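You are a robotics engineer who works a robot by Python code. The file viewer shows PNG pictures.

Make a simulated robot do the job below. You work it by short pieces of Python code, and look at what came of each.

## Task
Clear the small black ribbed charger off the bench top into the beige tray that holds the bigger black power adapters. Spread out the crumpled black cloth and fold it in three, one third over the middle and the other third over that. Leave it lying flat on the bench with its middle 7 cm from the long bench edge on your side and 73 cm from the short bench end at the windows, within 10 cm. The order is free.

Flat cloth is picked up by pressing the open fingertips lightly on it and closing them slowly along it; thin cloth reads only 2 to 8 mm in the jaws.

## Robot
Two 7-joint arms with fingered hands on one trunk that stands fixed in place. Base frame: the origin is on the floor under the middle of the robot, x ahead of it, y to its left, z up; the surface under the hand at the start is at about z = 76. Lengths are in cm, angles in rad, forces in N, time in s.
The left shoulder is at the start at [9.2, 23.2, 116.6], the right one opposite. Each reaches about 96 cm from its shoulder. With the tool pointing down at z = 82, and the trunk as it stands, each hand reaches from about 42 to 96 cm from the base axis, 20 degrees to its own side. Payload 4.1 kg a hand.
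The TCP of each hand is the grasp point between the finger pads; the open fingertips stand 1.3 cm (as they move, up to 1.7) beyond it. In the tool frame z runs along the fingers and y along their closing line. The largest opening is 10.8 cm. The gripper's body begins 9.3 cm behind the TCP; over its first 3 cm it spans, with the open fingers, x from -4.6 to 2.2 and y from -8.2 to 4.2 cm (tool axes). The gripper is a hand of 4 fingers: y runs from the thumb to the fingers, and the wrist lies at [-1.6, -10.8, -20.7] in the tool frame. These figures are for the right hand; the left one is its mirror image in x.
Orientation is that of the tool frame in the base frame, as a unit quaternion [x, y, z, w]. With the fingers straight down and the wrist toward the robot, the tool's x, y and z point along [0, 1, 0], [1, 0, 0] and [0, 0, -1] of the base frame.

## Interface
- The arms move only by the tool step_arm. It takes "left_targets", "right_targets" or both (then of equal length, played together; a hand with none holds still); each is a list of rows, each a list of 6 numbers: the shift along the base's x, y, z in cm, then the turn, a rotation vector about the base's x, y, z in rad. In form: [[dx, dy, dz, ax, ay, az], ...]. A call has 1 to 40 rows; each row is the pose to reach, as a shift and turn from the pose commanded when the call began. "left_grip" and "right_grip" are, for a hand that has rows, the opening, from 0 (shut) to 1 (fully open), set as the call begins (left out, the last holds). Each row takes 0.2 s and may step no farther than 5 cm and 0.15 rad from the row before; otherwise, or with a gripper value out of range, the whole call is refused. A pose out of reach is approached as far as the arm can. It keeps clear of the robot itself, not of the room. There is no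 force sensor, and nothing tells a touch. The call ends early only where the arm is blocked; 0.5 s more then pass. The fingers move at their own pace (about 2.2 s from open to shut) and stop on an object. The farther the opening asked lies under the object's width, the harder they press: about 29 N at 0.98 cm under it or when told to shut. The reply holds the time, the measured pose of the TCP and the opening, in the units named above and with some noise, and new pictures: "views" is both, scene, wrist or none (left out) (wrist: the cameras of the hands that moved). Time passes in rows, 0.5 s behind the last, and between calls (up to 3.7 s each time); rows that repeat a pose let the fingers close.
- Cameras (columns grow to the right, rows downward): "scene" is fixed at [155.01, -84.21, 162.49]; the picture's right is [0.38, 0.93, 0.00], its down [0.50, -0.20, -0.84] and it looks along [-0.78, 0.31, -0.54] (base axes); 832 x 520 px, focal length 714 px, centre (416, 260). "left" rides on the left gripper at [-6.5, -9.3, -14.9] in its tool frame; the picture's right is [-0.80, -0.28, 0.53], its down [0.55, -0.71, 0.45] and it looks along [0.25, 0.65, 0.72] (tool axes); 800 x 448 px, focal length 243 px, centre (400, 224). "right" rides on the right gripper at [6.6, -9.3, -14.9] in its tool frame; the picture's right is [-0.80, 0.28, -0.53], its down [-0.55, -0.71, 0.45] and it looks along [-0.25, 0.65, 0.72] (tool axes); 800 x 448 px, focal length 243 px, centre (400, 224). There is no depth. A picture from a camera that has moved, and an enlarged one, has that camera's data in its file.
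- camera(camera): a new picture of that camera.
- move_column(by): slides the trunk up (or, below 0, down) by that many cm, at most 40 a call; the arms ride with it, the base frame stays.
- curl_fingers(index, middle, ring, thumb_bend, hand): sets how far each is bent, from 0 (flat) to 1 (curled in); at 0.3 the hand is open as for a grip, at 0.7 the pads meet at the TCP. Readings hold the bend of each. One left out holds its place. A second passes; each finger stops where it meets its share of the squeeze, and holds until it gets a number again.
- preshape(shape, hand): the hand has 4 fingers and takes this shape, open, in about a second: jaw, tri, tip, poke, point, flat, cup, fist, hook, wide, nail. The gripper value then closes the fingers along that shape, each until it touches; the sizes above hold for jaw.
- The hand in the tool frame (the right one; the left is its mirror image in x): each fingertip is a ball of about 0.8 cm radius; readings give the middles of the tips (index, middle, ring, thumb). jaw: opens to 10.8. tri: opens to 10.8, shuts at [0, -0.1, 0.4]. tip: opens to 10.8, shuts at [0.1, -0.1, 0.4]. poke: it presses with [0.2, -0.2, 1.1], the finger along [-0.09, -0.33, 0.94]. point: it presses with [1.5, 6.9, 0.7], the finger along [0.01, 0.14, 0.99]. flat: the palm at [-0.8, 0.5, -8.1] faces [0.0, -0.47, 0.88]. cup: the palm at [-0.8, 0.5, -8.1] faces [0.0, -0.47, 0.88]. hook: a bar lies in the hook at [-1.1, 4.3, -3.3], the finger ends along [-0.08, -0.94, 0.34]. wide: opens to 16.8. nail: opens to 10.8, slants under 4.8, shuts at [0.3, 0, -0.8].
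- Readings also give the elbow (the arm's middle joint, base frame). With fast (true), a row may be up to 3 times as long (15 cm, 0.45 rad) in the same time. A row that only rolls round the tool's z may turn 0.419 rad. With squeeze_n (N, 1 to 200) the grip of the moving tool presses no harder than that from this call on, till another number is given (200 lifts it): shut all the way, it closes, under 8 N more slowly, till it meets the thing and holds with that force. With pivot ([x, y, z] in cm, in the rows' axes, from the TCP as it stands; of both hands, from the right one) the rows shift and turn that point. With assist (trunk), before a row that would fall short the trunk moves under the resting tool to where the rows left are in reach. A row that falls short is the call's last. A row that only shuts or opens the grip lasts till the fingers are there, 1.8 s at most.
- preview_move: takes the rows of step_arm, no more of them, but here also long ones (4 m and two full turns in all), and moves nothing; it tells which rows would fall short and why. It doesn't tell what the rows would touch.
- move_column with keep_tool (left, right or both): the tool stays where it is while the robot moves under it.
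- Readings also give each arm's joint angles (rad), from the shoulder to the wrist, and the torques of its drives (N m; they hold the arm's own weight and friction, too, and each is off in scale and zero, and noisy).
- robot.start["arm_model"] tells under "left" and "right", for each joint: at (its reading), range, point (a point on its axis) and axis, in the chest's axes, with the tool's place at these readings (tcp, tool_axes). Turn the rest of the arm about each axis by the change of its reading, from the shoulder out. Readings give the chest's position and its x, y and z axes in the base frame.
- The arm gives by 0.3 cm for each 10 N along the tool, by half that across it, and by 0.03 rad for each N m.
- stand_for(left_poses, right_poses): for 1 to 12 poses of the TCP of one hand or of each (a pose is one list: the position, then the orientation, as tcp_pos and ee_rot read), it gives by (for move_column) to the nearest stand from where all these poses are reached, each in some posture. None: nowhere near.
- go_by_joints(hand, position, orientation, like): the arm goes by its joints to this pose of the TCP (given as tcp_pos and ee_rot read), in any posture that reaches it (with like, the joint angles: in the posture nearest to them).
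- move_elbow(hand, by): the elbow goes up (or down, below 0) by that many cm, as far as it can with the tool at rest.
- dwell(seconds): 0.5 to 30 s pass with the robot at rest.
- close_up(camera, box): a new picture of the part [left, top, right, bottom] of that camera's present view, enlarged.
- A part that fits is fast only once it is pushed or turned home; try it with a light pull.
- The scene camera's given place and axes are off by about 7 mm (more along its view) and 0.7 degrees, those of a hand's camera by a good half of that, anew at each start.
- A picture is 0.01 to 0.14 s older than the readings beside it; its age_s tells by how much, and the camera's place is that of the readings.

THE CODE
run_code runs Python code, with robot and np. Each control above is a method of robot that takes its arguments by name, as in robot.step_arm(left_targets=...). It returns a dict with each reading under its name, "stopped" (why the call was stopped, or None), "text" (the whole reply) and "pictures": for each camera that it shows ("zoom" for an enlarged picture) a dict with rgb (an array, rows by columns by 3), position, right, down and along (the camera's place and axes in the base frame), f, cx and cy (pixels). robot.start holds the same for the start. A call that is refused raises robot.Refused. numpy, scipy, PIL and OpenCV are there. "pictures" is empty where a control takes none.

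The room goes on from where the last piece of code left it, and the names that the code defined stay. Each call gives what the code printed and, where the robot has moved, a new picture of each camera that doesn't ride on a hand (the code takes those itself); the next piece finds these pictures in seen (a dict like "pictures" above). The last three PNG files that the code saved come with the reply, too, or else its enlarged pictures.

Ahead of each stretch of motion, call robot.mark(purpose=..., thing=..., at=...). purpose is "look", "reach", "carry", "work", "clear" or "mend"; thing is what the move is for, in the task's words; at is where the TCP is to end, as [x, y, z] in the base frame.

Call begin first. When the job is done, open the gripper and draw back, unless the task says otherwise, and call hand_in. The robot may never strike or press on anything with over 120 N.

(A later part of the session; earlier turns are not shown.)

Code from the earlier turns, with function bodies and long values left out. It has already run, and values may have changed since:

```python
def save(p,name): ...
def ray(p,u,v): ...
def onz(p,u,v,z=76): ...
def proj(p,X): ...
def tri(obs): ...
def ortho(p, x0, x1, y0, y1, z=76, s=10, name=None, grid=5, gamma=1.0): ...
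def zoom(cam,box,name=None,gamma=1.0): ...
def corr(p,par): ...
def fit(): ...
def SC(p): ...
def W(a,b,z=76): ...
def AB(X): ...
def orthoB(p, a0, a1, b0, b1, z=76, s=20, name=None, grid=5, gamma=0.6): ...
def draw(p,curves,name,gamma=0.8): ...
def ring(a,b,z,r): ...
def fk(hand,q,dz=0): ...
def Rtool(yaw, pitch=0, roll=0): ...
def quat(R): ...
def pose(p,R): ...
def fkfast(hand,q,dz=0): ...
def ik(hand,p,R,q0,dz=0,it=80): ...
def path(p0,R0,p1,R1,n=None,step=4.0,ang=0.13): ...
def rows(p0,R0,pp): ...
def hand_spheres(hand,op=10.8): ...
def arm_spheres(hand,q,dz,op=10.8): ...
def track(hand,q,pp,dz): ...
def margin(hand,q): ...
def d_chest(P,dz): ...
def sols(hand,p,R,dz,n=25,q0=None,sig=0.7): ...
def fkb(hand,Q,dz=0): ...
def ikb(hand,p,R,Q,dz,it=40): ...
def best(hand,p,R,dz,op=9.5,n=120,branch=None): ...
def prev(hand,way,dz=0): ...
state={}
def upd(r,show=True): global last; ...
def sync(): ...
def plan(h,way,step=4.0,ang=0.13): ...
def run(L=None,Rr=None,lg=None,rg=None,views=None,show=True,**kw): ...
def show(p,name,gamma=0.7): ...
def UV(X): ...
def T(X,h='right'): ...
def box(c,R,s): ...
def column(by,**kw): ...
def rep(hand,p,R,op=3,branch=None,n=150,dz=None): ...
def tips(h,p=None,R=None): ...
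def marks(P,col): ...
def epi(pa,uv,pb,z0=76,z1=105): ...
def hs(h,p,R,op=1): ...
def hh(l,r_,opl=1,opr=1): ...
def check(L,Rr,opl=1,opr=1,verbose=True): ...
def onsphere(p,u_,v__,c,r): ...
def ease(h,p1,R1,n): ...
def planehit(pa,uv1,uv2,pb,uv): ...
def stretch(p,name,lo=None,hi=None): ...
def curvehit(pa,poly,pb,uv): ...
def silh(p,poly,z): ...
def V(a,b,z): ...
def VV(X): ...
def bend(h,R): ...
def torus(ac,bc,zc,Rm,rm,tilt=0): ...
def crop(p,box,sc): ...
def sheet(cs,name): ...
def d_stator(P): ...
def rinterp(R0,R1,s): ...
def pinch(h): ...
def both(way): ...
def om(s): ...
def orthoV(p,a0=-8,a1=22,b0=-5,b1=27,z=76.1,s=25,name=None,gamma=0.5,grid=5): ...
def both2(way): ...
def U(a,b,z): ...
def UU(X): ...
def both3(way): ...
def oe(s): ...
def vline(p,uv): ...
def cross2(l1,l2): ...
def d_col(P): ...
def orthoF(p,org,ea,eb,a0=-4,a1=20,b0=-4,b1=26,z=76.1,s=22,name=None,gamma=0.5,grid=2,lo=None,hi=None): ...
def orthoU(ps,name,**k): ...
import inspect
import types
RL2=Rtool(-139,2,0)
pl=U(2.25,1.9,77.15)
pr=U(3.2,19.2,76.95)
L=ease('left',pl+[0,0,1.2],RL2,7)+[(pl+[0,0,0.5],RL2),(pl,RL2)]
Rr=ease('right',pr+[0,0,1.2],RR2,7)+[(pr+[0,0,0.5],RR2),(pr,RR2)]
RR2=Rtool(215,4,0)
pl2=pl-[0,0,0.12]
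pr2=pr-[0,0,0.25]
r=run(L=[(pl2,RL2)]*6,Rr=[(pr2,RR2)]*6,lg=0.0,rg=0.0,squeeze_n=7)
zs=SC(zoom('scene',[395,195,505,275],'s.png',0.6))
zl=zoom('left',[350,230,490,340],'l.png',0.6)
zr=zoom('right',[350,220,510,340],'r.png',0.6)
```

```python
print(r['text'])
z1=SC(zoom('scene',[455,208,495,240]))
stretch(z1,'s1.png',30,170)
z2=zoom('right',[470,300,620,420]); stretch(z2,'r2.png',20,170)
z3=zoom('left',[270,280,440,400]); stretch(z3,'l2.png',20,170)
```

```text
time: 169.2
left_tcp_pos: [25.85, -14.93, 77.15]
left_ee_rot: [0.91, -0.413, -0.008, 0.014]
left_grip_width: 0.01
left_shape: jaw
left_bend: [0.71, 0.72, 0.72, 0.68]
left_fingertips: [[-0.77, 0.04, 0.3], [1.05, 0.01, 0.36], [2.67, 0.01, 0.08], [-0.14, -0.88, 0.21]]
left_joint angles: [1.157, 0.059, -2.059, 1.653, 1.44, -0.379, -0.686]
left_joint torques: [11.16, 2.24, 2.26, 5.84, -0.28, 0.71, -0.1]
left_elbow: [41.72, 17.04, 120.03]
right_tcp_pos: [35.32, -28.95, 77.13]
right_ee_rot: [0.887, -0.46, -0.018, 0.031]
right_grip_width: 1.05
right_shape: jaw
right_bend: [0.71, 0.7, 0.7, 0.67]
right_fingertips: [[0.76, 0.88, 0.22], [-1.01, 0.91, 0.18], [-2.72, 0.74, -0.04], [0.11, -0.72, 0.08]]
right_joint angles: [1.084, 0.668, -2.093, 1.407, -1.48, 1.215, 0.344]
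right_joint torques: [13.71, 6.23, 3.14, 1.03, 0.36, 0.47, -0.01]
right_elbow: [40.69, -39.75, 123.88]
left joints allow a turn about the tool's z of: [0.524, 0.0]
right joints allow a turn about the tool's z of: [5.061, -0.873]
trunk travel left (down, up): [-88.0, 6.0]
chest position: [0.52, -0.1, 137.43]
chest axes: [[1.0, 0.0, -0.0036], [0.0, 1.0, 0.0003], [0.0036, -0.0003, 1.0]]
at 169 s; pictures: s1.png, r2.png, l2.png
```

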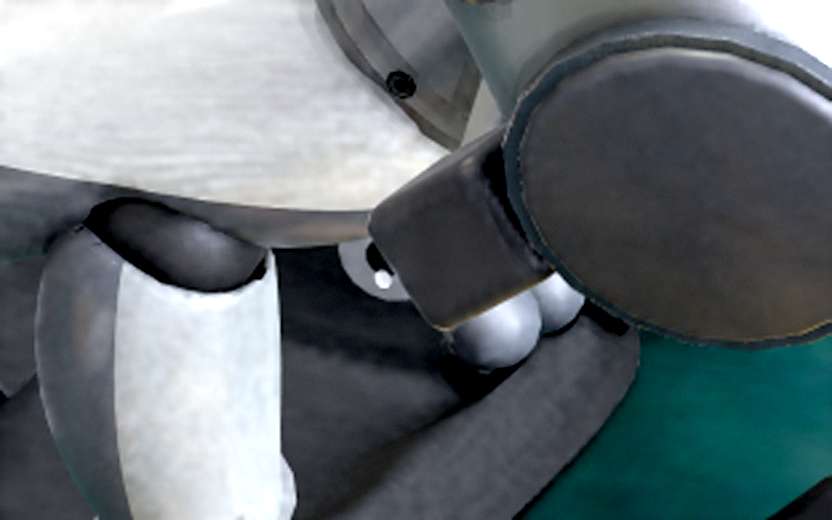

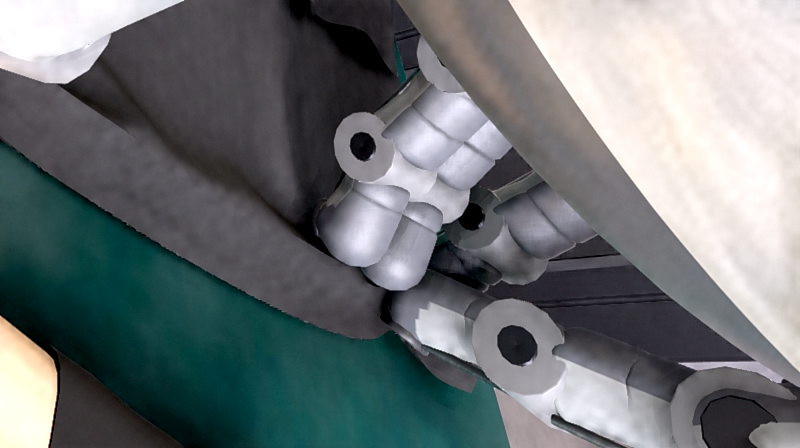

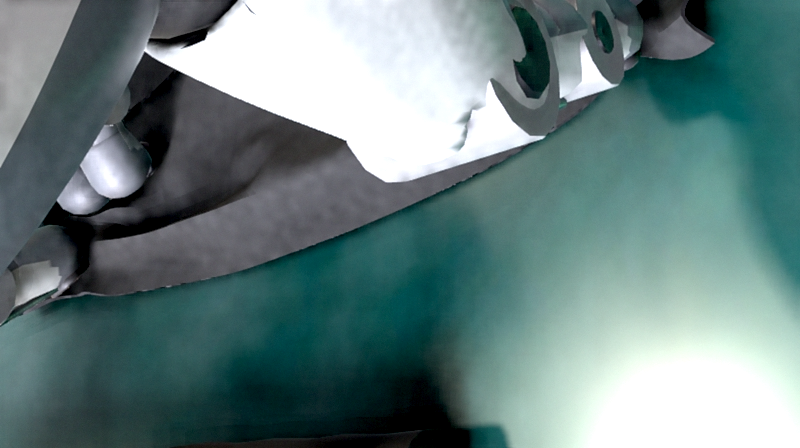

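```python
orthoU([zs],'o0.png')
robot.mark(purpose='work',thing='black cloth',at=list(map(float,U(3.6,1.9,79.6))))
r=run(L=[(pl2,RL2)],Rr=[(pr2,RR2)],lg=0.0,rg=0.0,squeeze_n=12)
L=[(U(2.3,1.9,77.6),RL2),(U(2.5,1.9,78.3),RL2),(U(2.9,1.9,79.0),RL2),(U(3.5,1.9,79.6),RL2)]
Rr=[(U(3.2,19.2,77.4),RR2),(U(3.3,19.2,78.1),RR2),(U(3.6,19.2,78.8),RR2),(U(4.0,19.2,79.4),RR2)]
r=run(L=L,Rr=Rr)
print(np.round(UU(tips('left')),2),np.round(UU(tips('right')),2))
zs=SC(zoom('scene',[395,195,505,275],'s.png',0.6))
zl=zoom('left',[300,190,540,390],'l.png',0.6)
zr=zoom('right',[310,200,620,420],'r.png',0.6)
```

```text
t 169.9 stopped None chest [0.52, -0.11, 137.43]
  left [25.83, -14.94, 77.13] AB [69.1  3.8 77.1] w 0.01 q [ 1.16  0.06 -2.06  1.65  1.44 -0.38 -0.69] elb [41.97, 16.93, 119.92]
  right [35.32, -28.96, 77.13] AB [72.3 20.4 77.1] w 0.69 q [ 1.08  0.67 -2.09  1.41 -1.48  1.22  0.34] elb [40.69, -39.75, 123.88]
  err left [ 0.07 -0.03  0.1 ] [0.    0.002 0.001]
  err right [-0.1   0.34  0.43] [0.003 0.001 0.006]
t 171.3 stopped None chest [0.52, -0.21, 137.47]
  left [24.89, -15.69, 79.45] AB [70.3  3.7 79.4] w 0.01 q [ 1.18  0.07 -2.04  1.72  1.34 -0.4  -0.56] elb [42.42, 16.93, 120.58]
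  right [34.46, -29.78, 79.74] AB [73.5 20.4 79.7] w 0.62 q [ 1.12  0.72 -2.1   1.51 -1.49  1.23  0.38] elb [40.86, -41.09, 126.28]
  err left [ 0.12 -0.03 -0.15] [0.001 0.003 0.004]
  err right [-0.32 -0.    0.34] [-0.     0.004  0.003]
[[ 3.79  1.26 79.  ]
 [ 3.37  3.05 79.28]
 [ 3.62  4.78 79.49]
 [ 2.95  1.82 79.16]] [[ 5.12 19.79 79.45]
 [ 4.94 17.94 79.42]
 [ 4.66 16.34 79.78]
 [ 3.75 19.26 79.59]]
at 172 s; pictures: scene, s.png, l.png, r.png
```

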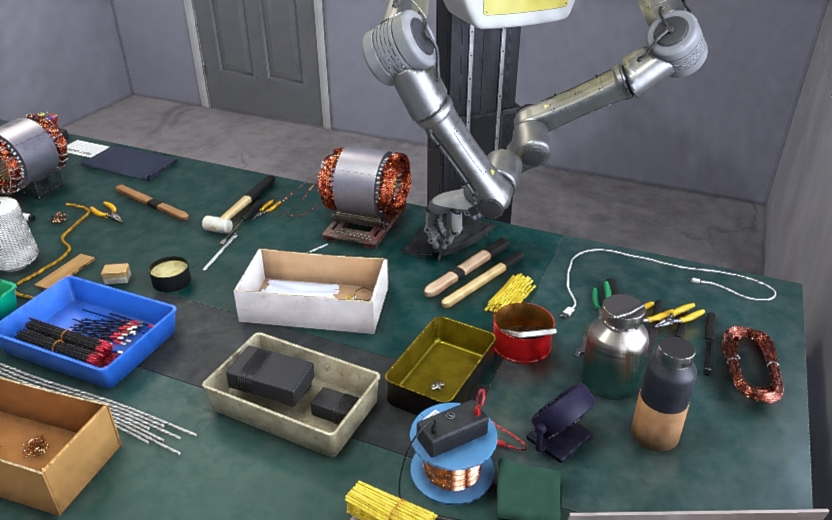

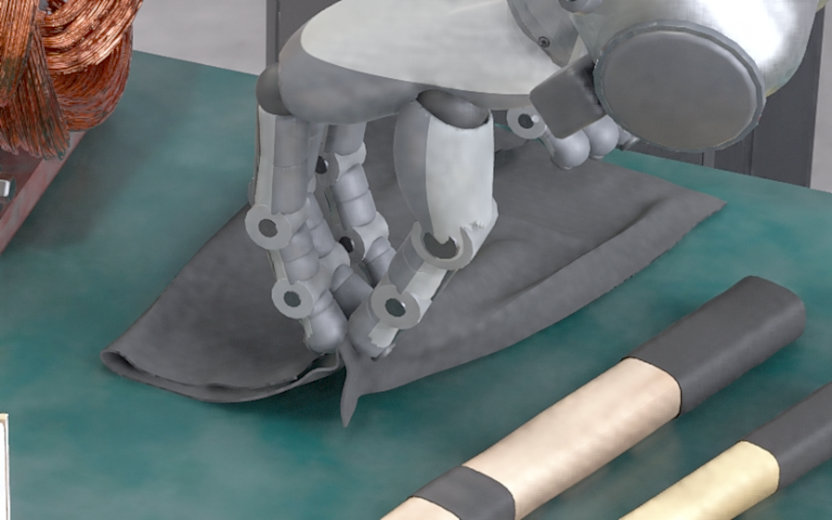

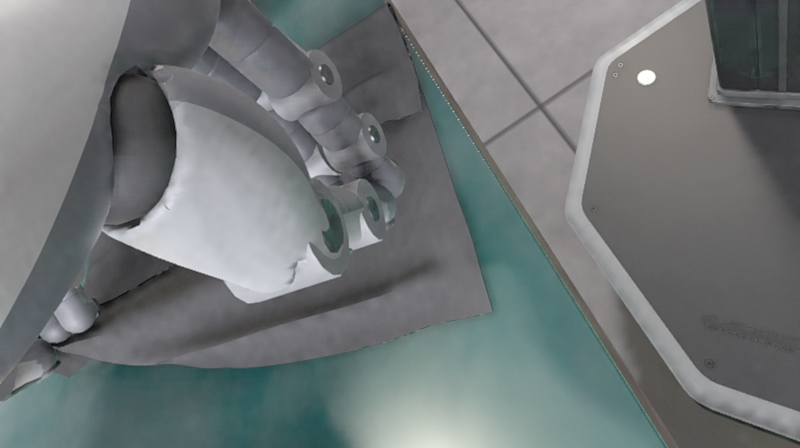

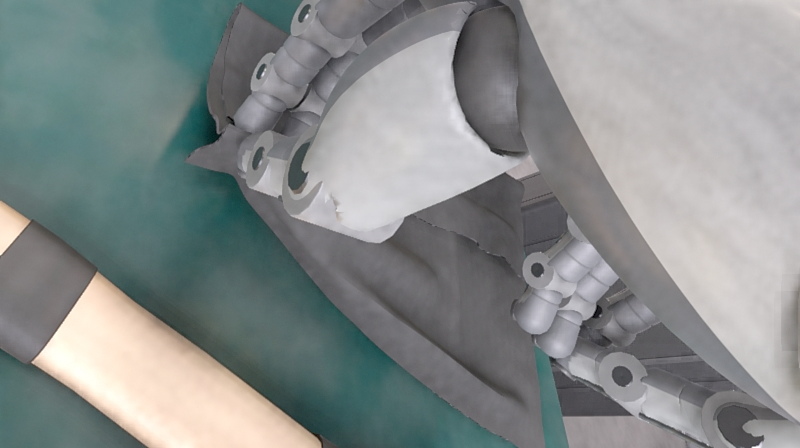

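```python
z1=SC(zoom('scene',[402,228,458,268])); stretch(z1,'s1.png',30,150)
z2=zoom('right',[360,230,480,310]); stretch(z2,'r2.png',20,150)
orthoU([zs,zl,zr],'o.png',a0=-6,a1=18)
```

```text
at 172 s; pictures: s1.png, r2.png, o.png
```

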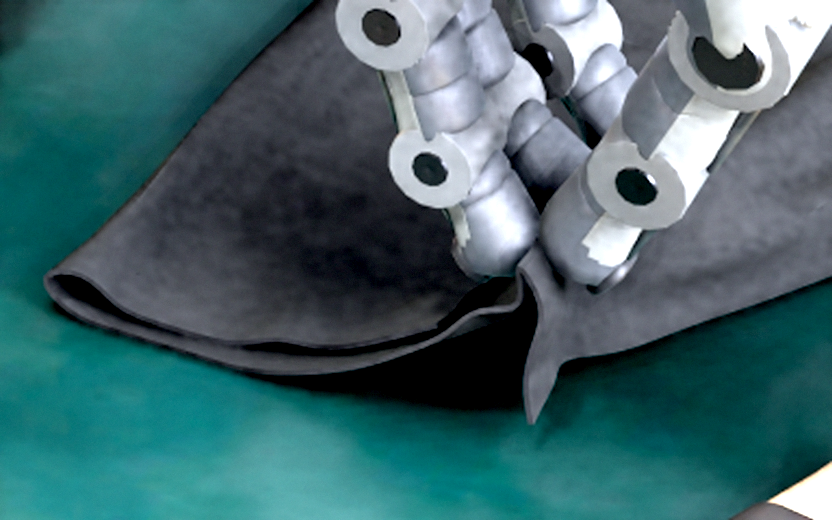

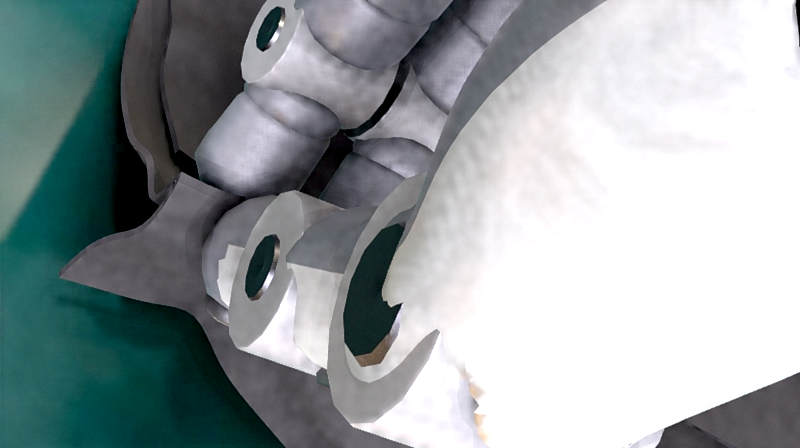

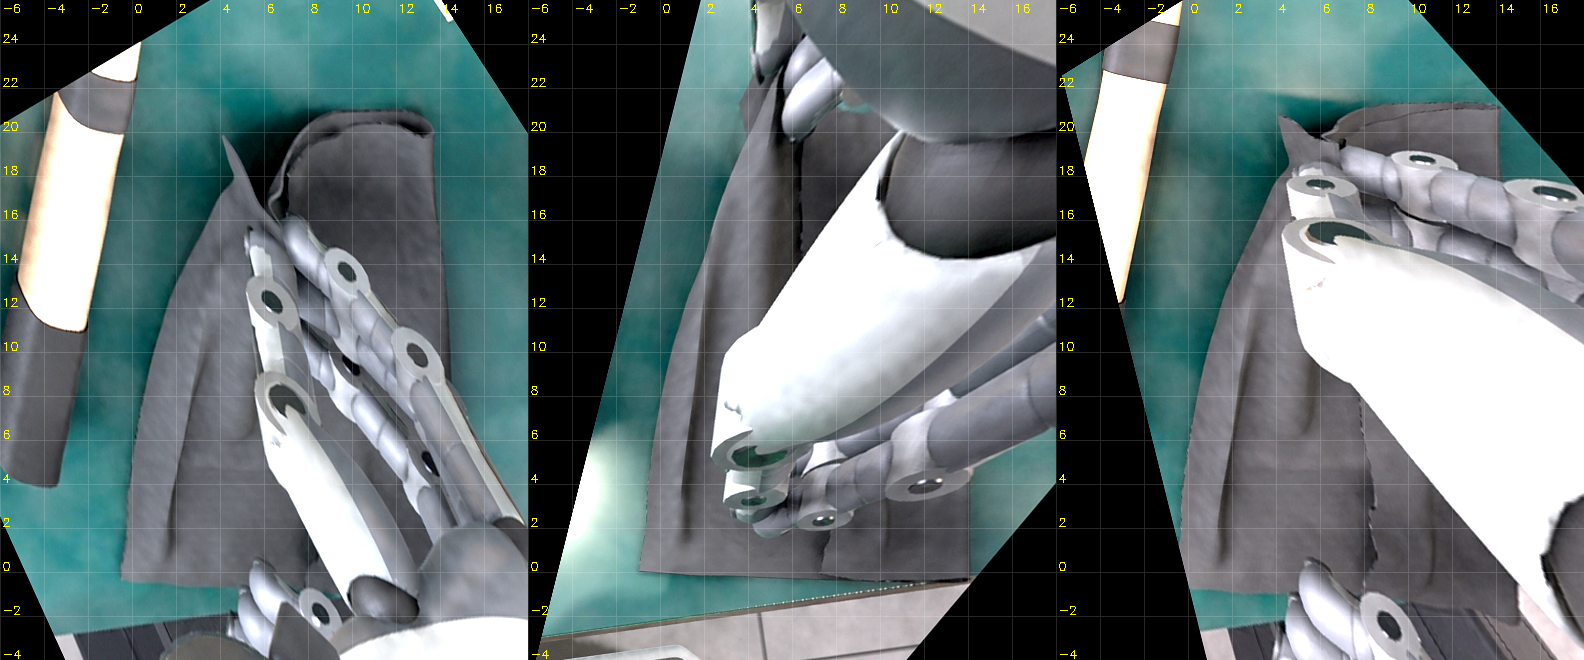

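```python
pl=U(2.5,2.1,77.05)
robot.mark(purpose='mend',thing='black cloth',at=list(map(float,pl)))
L=[(U(3.2,1.95,79.4),RL2),(U(2.8,2.0,78.9),RL2),(U(2.55,2.1,78.3),RL2),(U(2.5,2.1,77.7),RL2),(U(2.5,2.1,77.3),RL2),(pl,RL2)]
r=run(L=L,lg=0.335)
print(np.round(UU(tips('left')),2))
zl=zoom('left',[330,210,510,360],'l0.png',0.6)
```

```text
t 173.2 stopped None chest [0.3, -0.13, 137.4]
  left [25.78, -15.21, 77.37] AB [69.3  4.  77.4] w 3.47 q [ 1.16  0.05 -2.06  1.65  1.42 -0.39 -0.66] elb [41.56, 16.88, 119.76]
  right [34.42, -29.74, 79.71] AB [73.5 20.3 79.7] w 0.62 q [ 1.12  0.72 -2.1   1.5  -1.49  1.23  0.38] elb [40.5, -41.37, 126.03]
  err left [0.09 0.01 0.32] [ 0.008 -0.002  0.006]
[[ 5.07  1.43 76.97]
 [ 4.95  3.26 77.12]
 [ 4.93  5.19 77.41]
 [-0.13  2.15 76.99]]
at 173 s; pictures: scene, l0.png
```

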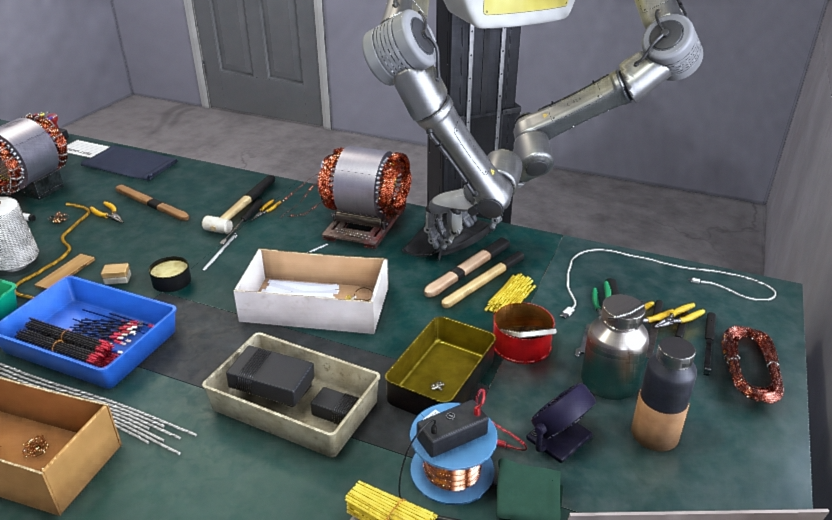

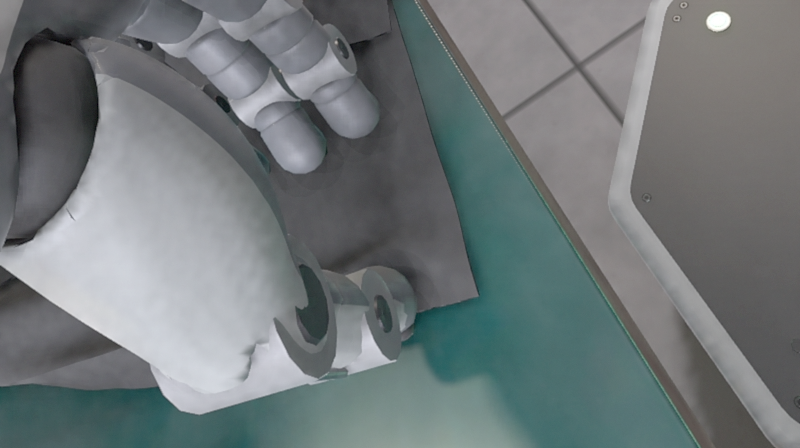

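```python
r=run(L=[(pl,RL2)]*6,lg=0.0,squeeze_n=7)
print(np.round(UU(tips('left')),2),state['left_fingertips'])
zs=SC(zoom('scene',[395,195,505,275],'s.png',0.6))
zl=zoom('left',[350,230,490,340],'l.png',0.6)
z2=zoom('right',[470,300,620,420]); stretch(z2,'r2.png',20,170)
```

```text
t 174.9 stopped None chest [0.54, -0.02, 137.45]
  left [25.88, -15.15, 77.52] AB [69.2  4.  77.5] w 0.0 q [ 1.16  0.05 -2.06  1.66  1.41 -0.39 -0.65] elb [41.73, 16.98, 119.82]
  right [34.61, -29.76, 79.73] AB [73.4 20.5 79.7] w 0.62 q [ 1.12  0.72 -2.1   1.5  -1.49  1.23  0.38] elb [40.5, -41.37, 126.03]
  err left [0.19 0.07 0.47] [ 0.012 -0.008  0.006]
[[ 2.33  1.23 77.22]
 [ 2.47  3.22 77.02]
 [ 2.19  4.88 77.36]
 [ 0.26  2.21 77.02]] [[-0.93, -0.05, 0.3], [1.04, 0.24, 0.5], [2.72, 0.09, 0.15], [0.2, -2.04, 0.46]]
at 175 s; pictures: scene, s.png, l.png, r2.png
```

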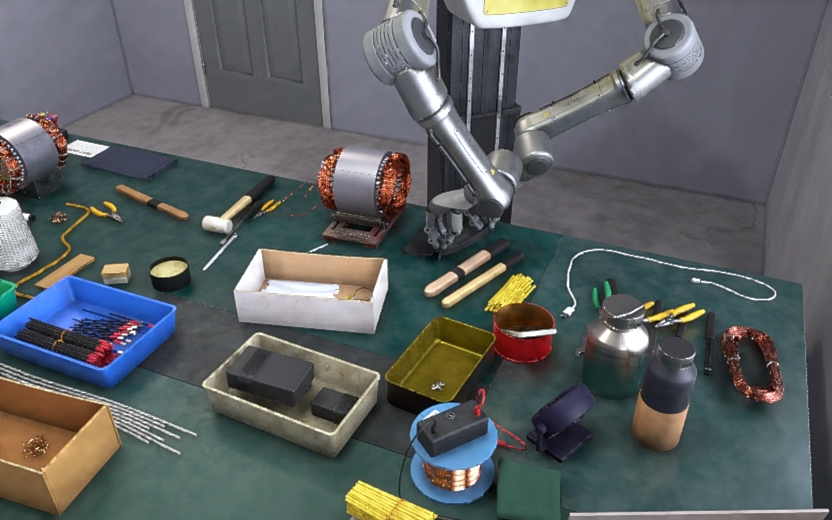

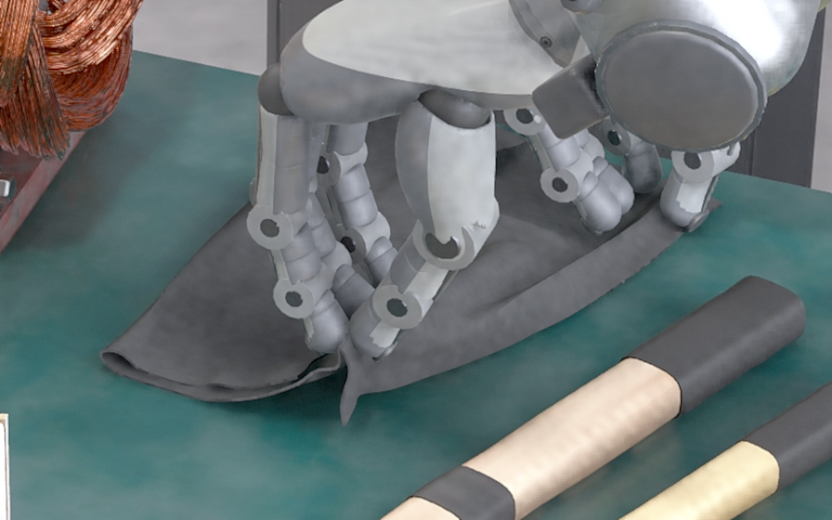

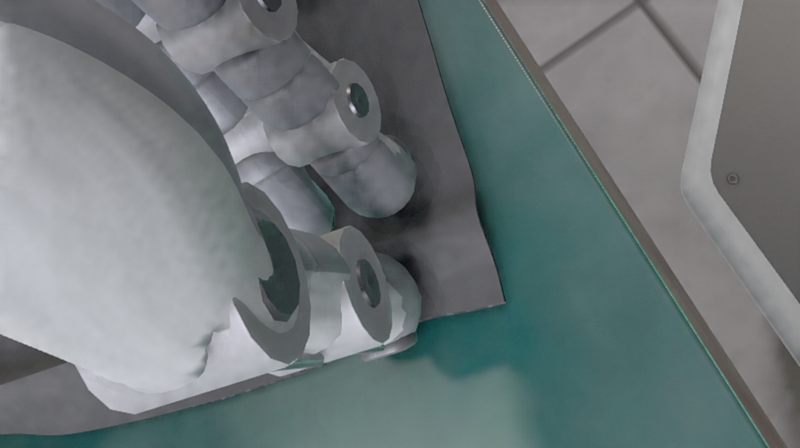

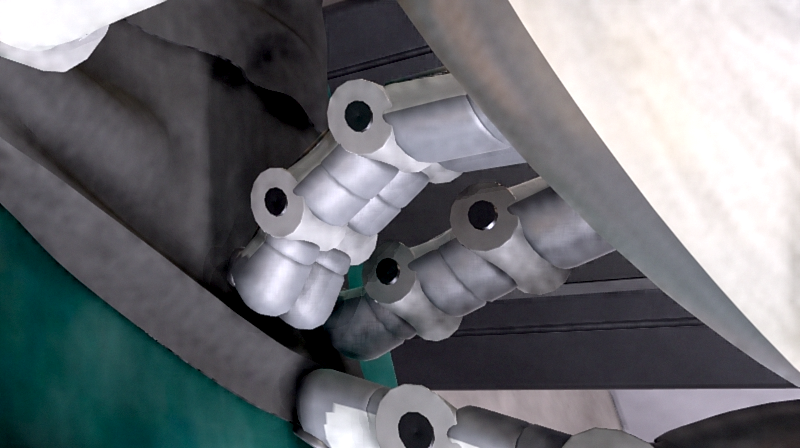

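```python
RL3=Rtool(-139,-2,0)
pl=U(2.5,2.1,77.05)
L=[(U(2.5,2.1,77.7),rinterp(RL2,RL3,0.5)),(U(2.5,2.1,77.9),RL3),(U(2.5,2.1,77.7),RL3),(U(2.5,2.1,77.3),RL3),(pl,RL3)]
r=run(L=L,lg=0.335)
print(np.round(UU(tips('left')),2),state['left_fingertips'])
zl=zoom('left',[330,210,510,360],'l0.png',0.6)
z2=zoom('right',[470,300,620,420]); stretch(z2,'r2.png',20,170)
```

```text
t 176.4 stopped None chest [0.57, -0.23, 137.33]
  left [25.36, -15.42, 77.31] AB [69.8  3.8 77.3] w 3.69 q [ 1.13  0.05 -2.04  1.67  1.27 -0.46 -0.54] elb [41.32, 17.11, 118.8]
  right [34.61, -29.8, 79.72] AB [73.4 20.5 79.7] w 0.62 q [ 1.12  0.72 -2.1   1.5  -1.49  1.23  0.38] elb [40.5, -41.37, 126.03]
  err left [-0.33 -0.2   0.26] [-0.003  0.008  0.001]
[[ 5.3   1.34 76.8 ]
 [ 5.3   3.29 76.88]
 [ 5.27  5.08 77.23]
 [ 0.2   2.07 77.15]] [[-0.89, 2.38, 0.45], [1.05, 2.51, 0.36], [2.84, 2.6, 0.0], [0.2, -2.67, 0.23]]
at 176 s; pictures: scene, l0.png, r2.png
```

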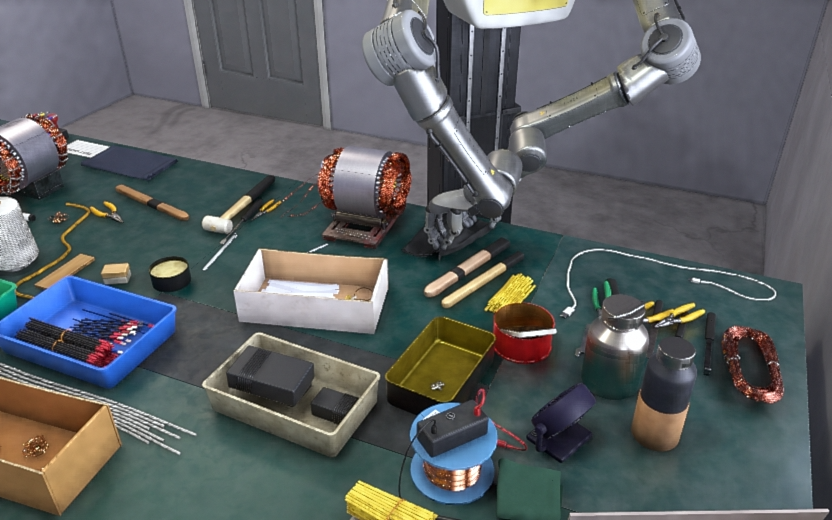

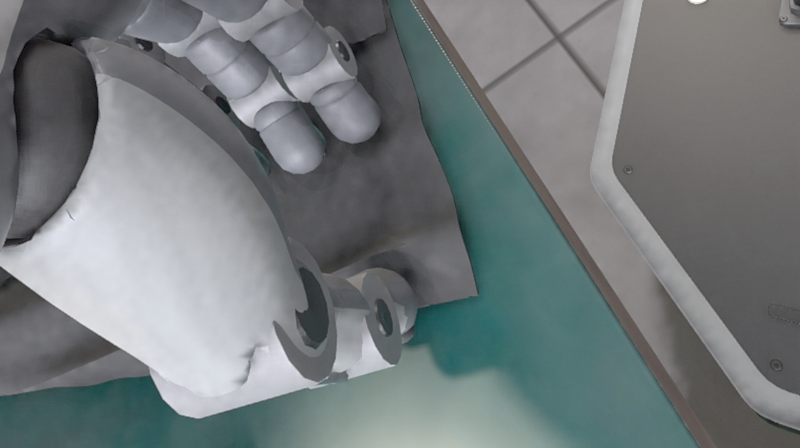

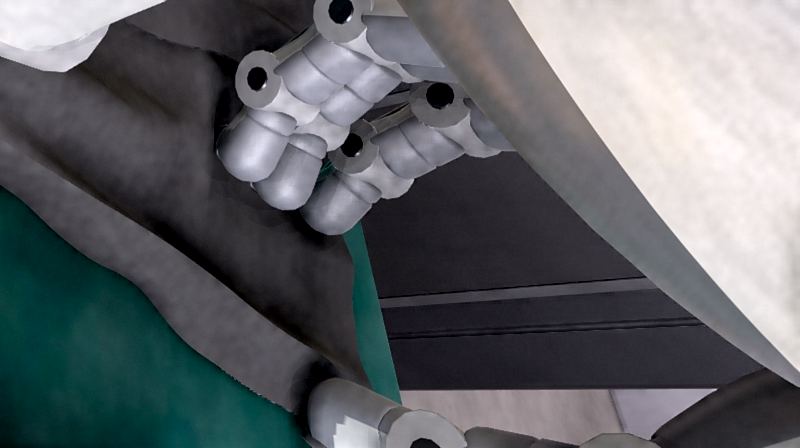

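```python
r=run(L=[(pl,RL3)]*6,lg=0.0,squeeze_n=7.5)
print(np.round(UU(tips('left')),2),state['left_fingertips'])
zs=SC(zoom('scene',[395,195,505,275],'s.png',0.6))
zl=zoom('left',[350,230,490,340],'l.png',0.6)
z2=zoom('right',[470,300,620,420]); stretch(z2,'r2.png',20,170)
```

```text
t 178.6 stopped None chest [0.55, -0.27, 137.32]
  left [25.42, -15.41, 77.47] AB [69.7  3.8 77.5] w 0.0 q [ 1.13  0.05 -2.04  1.67  1.27 -0.46 -0.54] elb [41.32, 17.11, 118.8]
  right [34.61, -29.81, 79.73] AB [73.4 20.5 79.7] w 0.62 q [ 1.12  0.72 -2.1   1.5  -1.49  1.23  0.38] elb [40.5, -41.37, 126.03]
  err left [-0.27 -0.19  0.42] [-0.005  0.007  0.003]
[[ 5.17  1.35 76.99]
 [ 2.98  3.15 77.01]
 [ 2.73  4.79 77.32]
 [ 2.12  1.96 77.09]] [[-0.91, 2.3, 0.42], [1.04, 0.24, 0.45], [2.7, 0.1, 0.15], [-0.08, -0.7, 0.4]]
at 179 s; pictures: scene, s.png, l.png, r2.png
```

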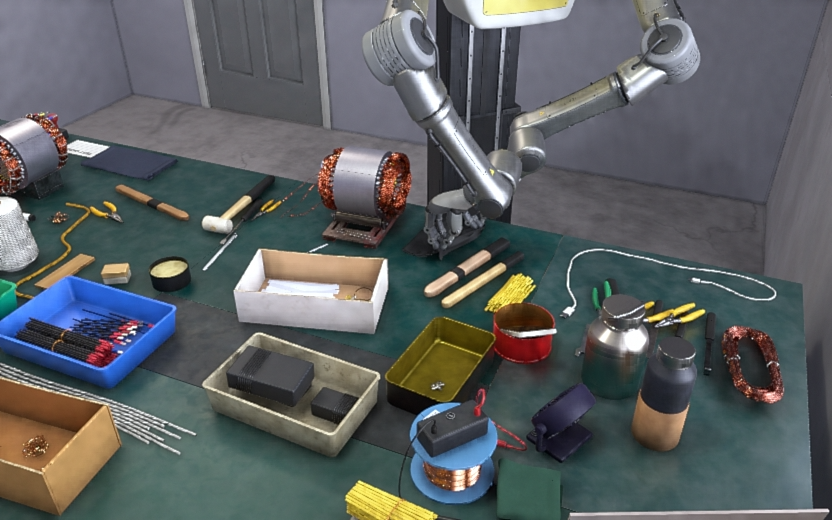

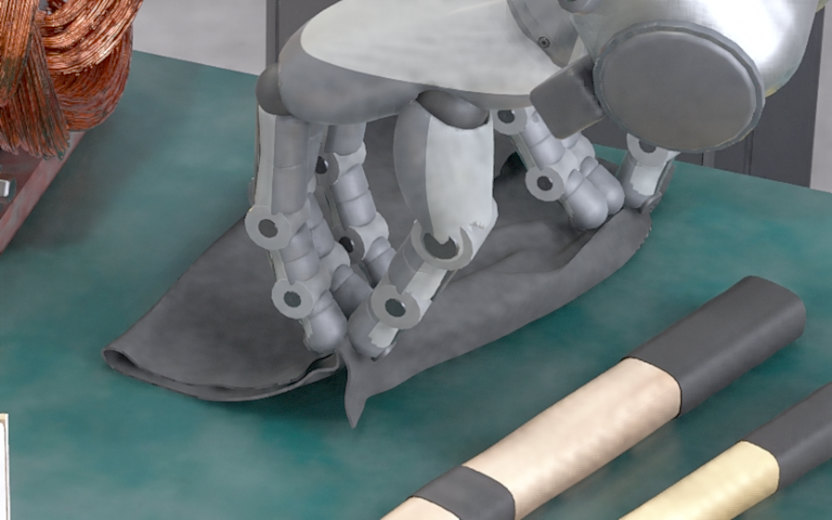

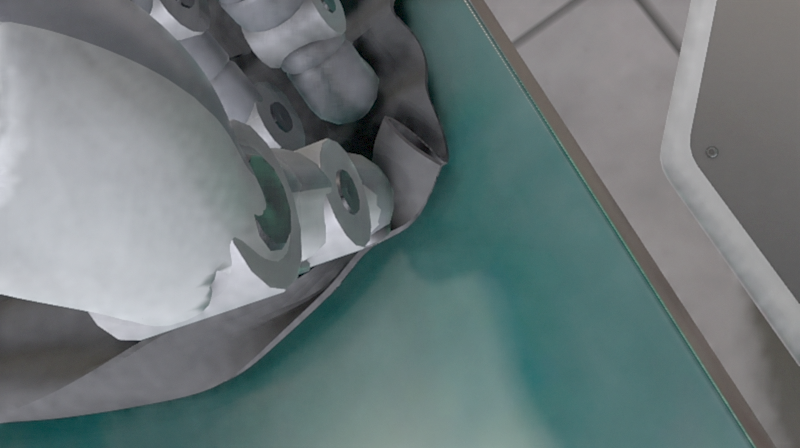

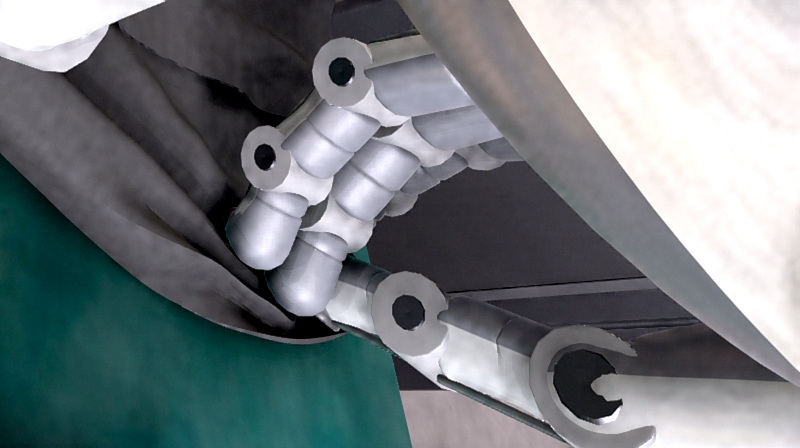

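```python
r=run(L=[(pl+[0,0,0.05],RL3),(pl+[0,0,0.12],RL3),(pl+[0,0,0.2],RL3),(pl+[0,0,0.25],RL3)],lg=0.0,squeeze_n=14)
print(np.round(UU(tips('left')),2),state['left_fingertips'])
zs=SC(zoom('scene',[395,195,505,275],'s.png',0.6))
zl=zoom('left',[350,230,490,340],'l.png',0.6)
z2=zoom('right',[470,300,620,420]); stretch(z2,'r2.png',20,170)
```

```text
t 180.6 stopped None chest [0.62, -0.26, 137.31]
  left [25.75, -15.33, 77.31] AB [69.4  4.  77.3] w 0.0 q [ 1.13  0.05 -2.04  1.67  1.26 -0.47 -0.53] elb [41.69, 17.4, 118.77]
  right [34.63, -29.81, 79.73] AB [73.4 20.5 79.7] w 0.62 q [ 1.12  0.72 -2.1   1.51 -1.49  1.23  0.38] elb [40.82, -41.15, 126.4]
  err left [ 0.06 -0.11  0.01] [0.    0.    0.001]
[[ 4.17  1.58 77.01]
 [ 1.94  3.25 77.15]
 [ 2.86  4.97 77.16]
 [ 3.34  1.93 77.42]] [[-0.76, 1.61, 0.24], [1.06, -0.49, 0.18], [2.71, 0.54, 0.13], [-0.36, 0.8, -0.14]]
at 181 s; pictures: scene, s.png, l.png, r2.png
```

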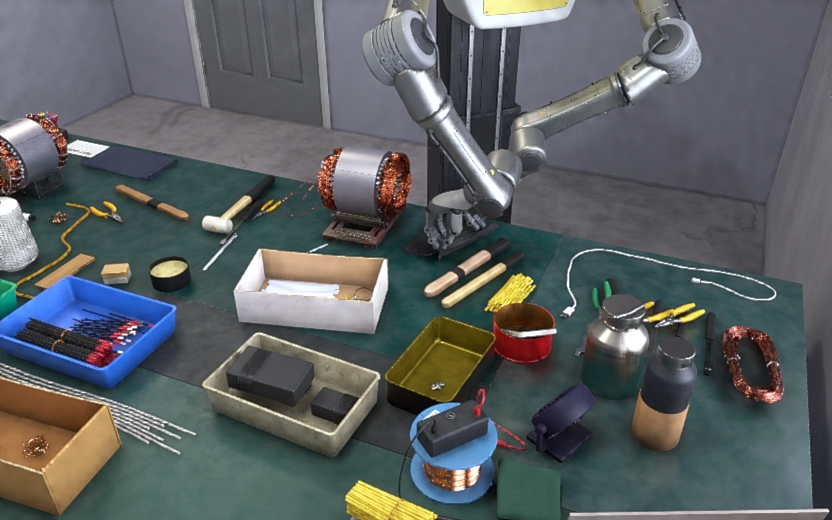

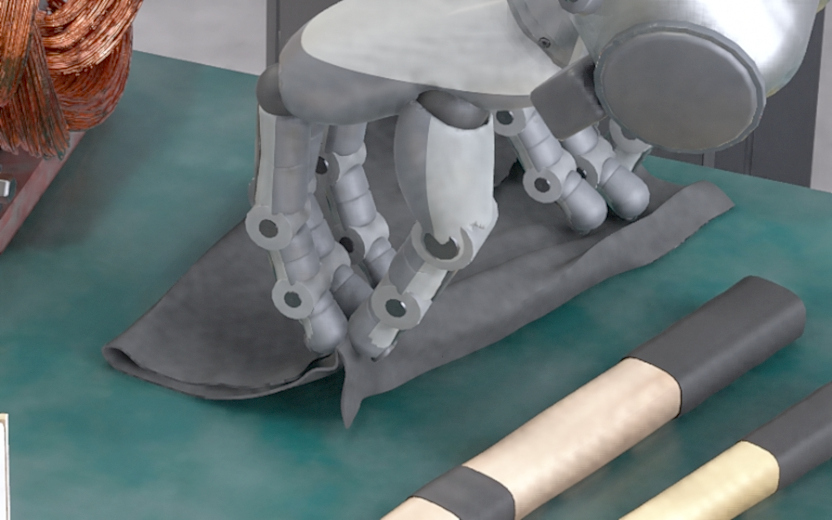

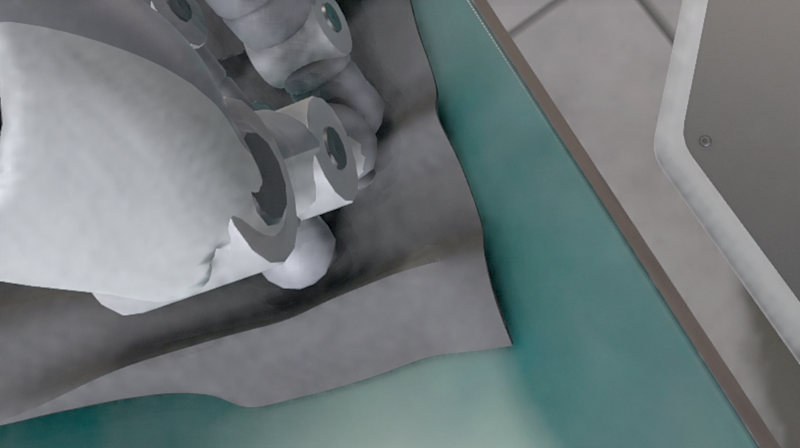

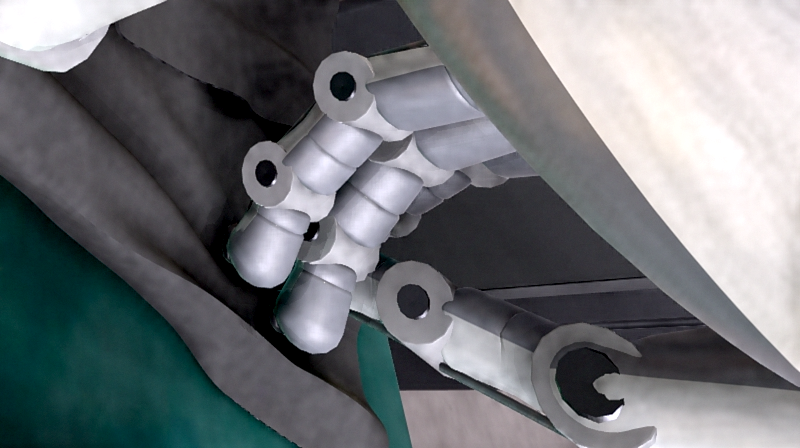

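```python
zl=zoom('left',[280,190,540,400]); stretch(zl,'l.png',20,170)
zr=zoom('right',[330,220,620,440]); stretch(zr,'r.png',20,170)
orthoU([zs,zl,zr],'o.png',a0=-6,a1=18)
```

```text
at 181 s; pictures: l.png, r.png, o.png
```

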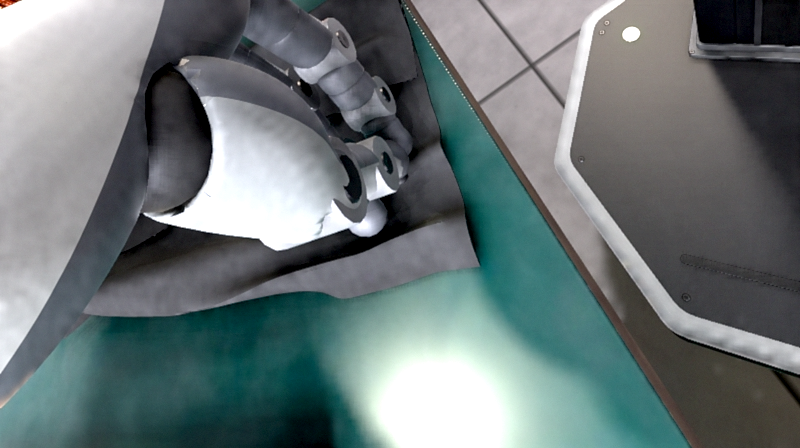

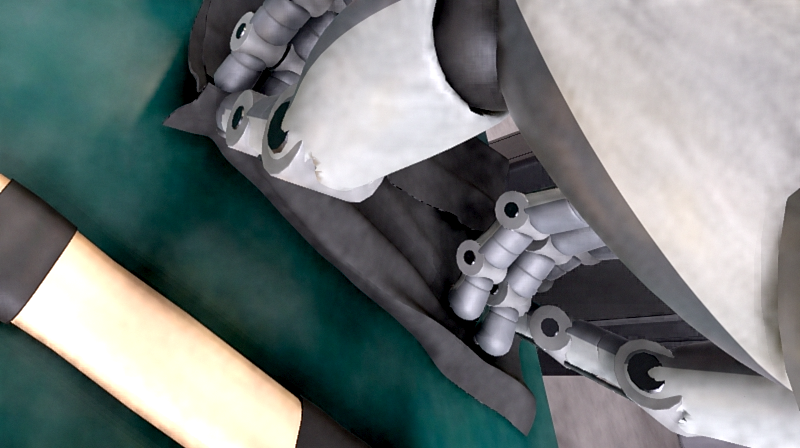

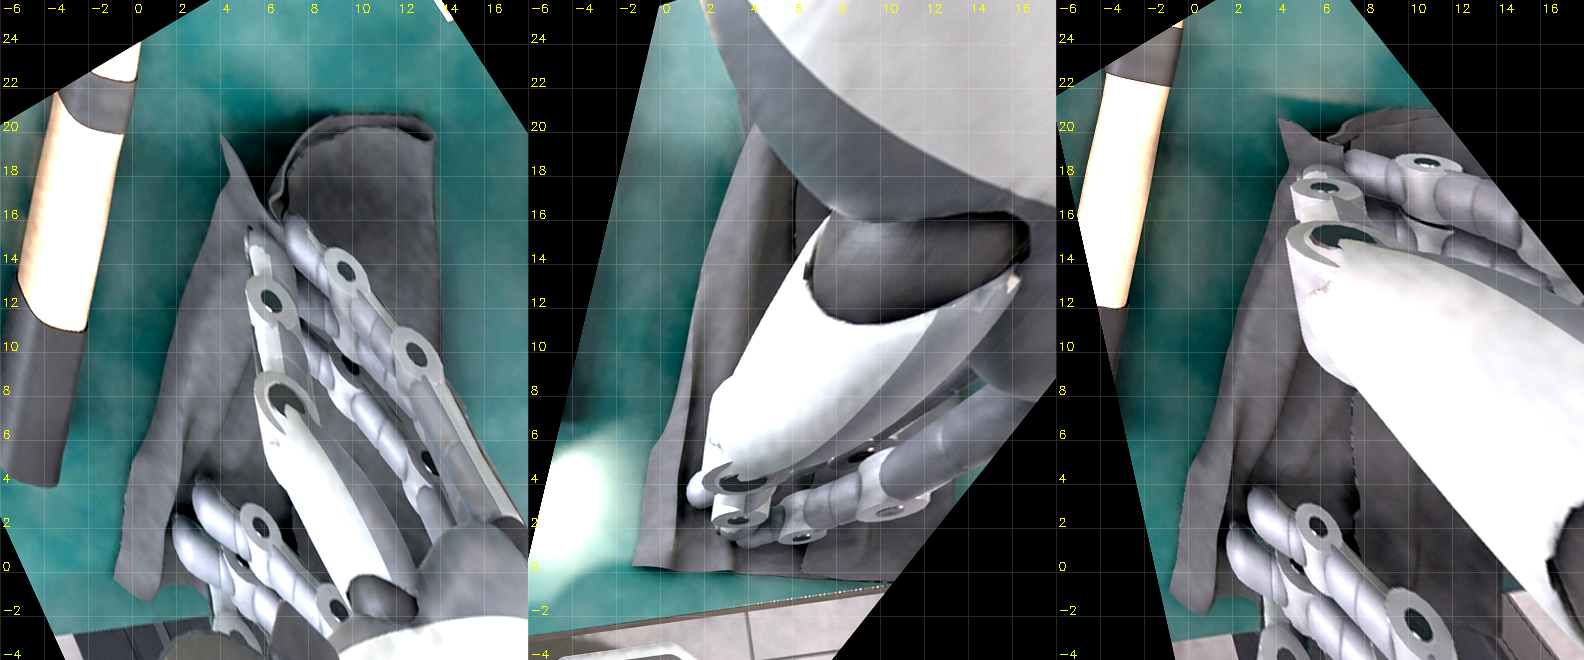

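```python
RL4=Rtool(-139,0,0)
L=[(U(2.5,2.1,78.0),RL3),(U(2.4,2.2,78.7),RL4),(U(2.3,2.4,78.9),RL4),(U(2.2,2.5,78.9),RL4)]
r=run(L=L,lg=0.335)
print(np.round(UU(tips('left')),2),state['left_fingertips'])
zs=SC(zoom('scene',[395,195,505,275],'s.png',0.6))
zl=zoom('left',[280,190,540,400]); stretch(zl,'l.png',20,170)
zr=zoom('right',[330,220,620,440])
orthoU([zs,zl,zr],'o.png',a0=-6,a1=18)
```

```text
t 181.9 stopped None chest [0.61, -0.26, 137.32]
  left [26.13, -15.34, 78.77] AB [69.2  4.3 78.8] w 3.59 q [ 1.16  0.08 -2.02  1.7   1.33 -0.46 -0.58] elb [42.12, 17.52, 120.08]
  right [34.62, -29.81, 79.72] AB [73.4 20.5 79.7] w 0.62 q [ 1.12  0.72 -2.1   1.5  -1.49  1.23  0.38] elb [40.72, -41.35, 126.0]
  err left [-0.04  0.02 -0.13] [ 0.004 -0.002  0.001]
[[ 4.83  1.74 78.36]
 [ 4.59  3.64 78.4 ]
 [ 4.59  5.37 78.85]
 [-0.31  2.47 78.44]] [[-0.91, 2.56, 0.4], [1.01, 2.45, 0.36], [2.73, 2.57, -0.09], [0.19, -2.52, 0.34]]
at 182 s; pictures: scene, s.png, l.png, o.png
```

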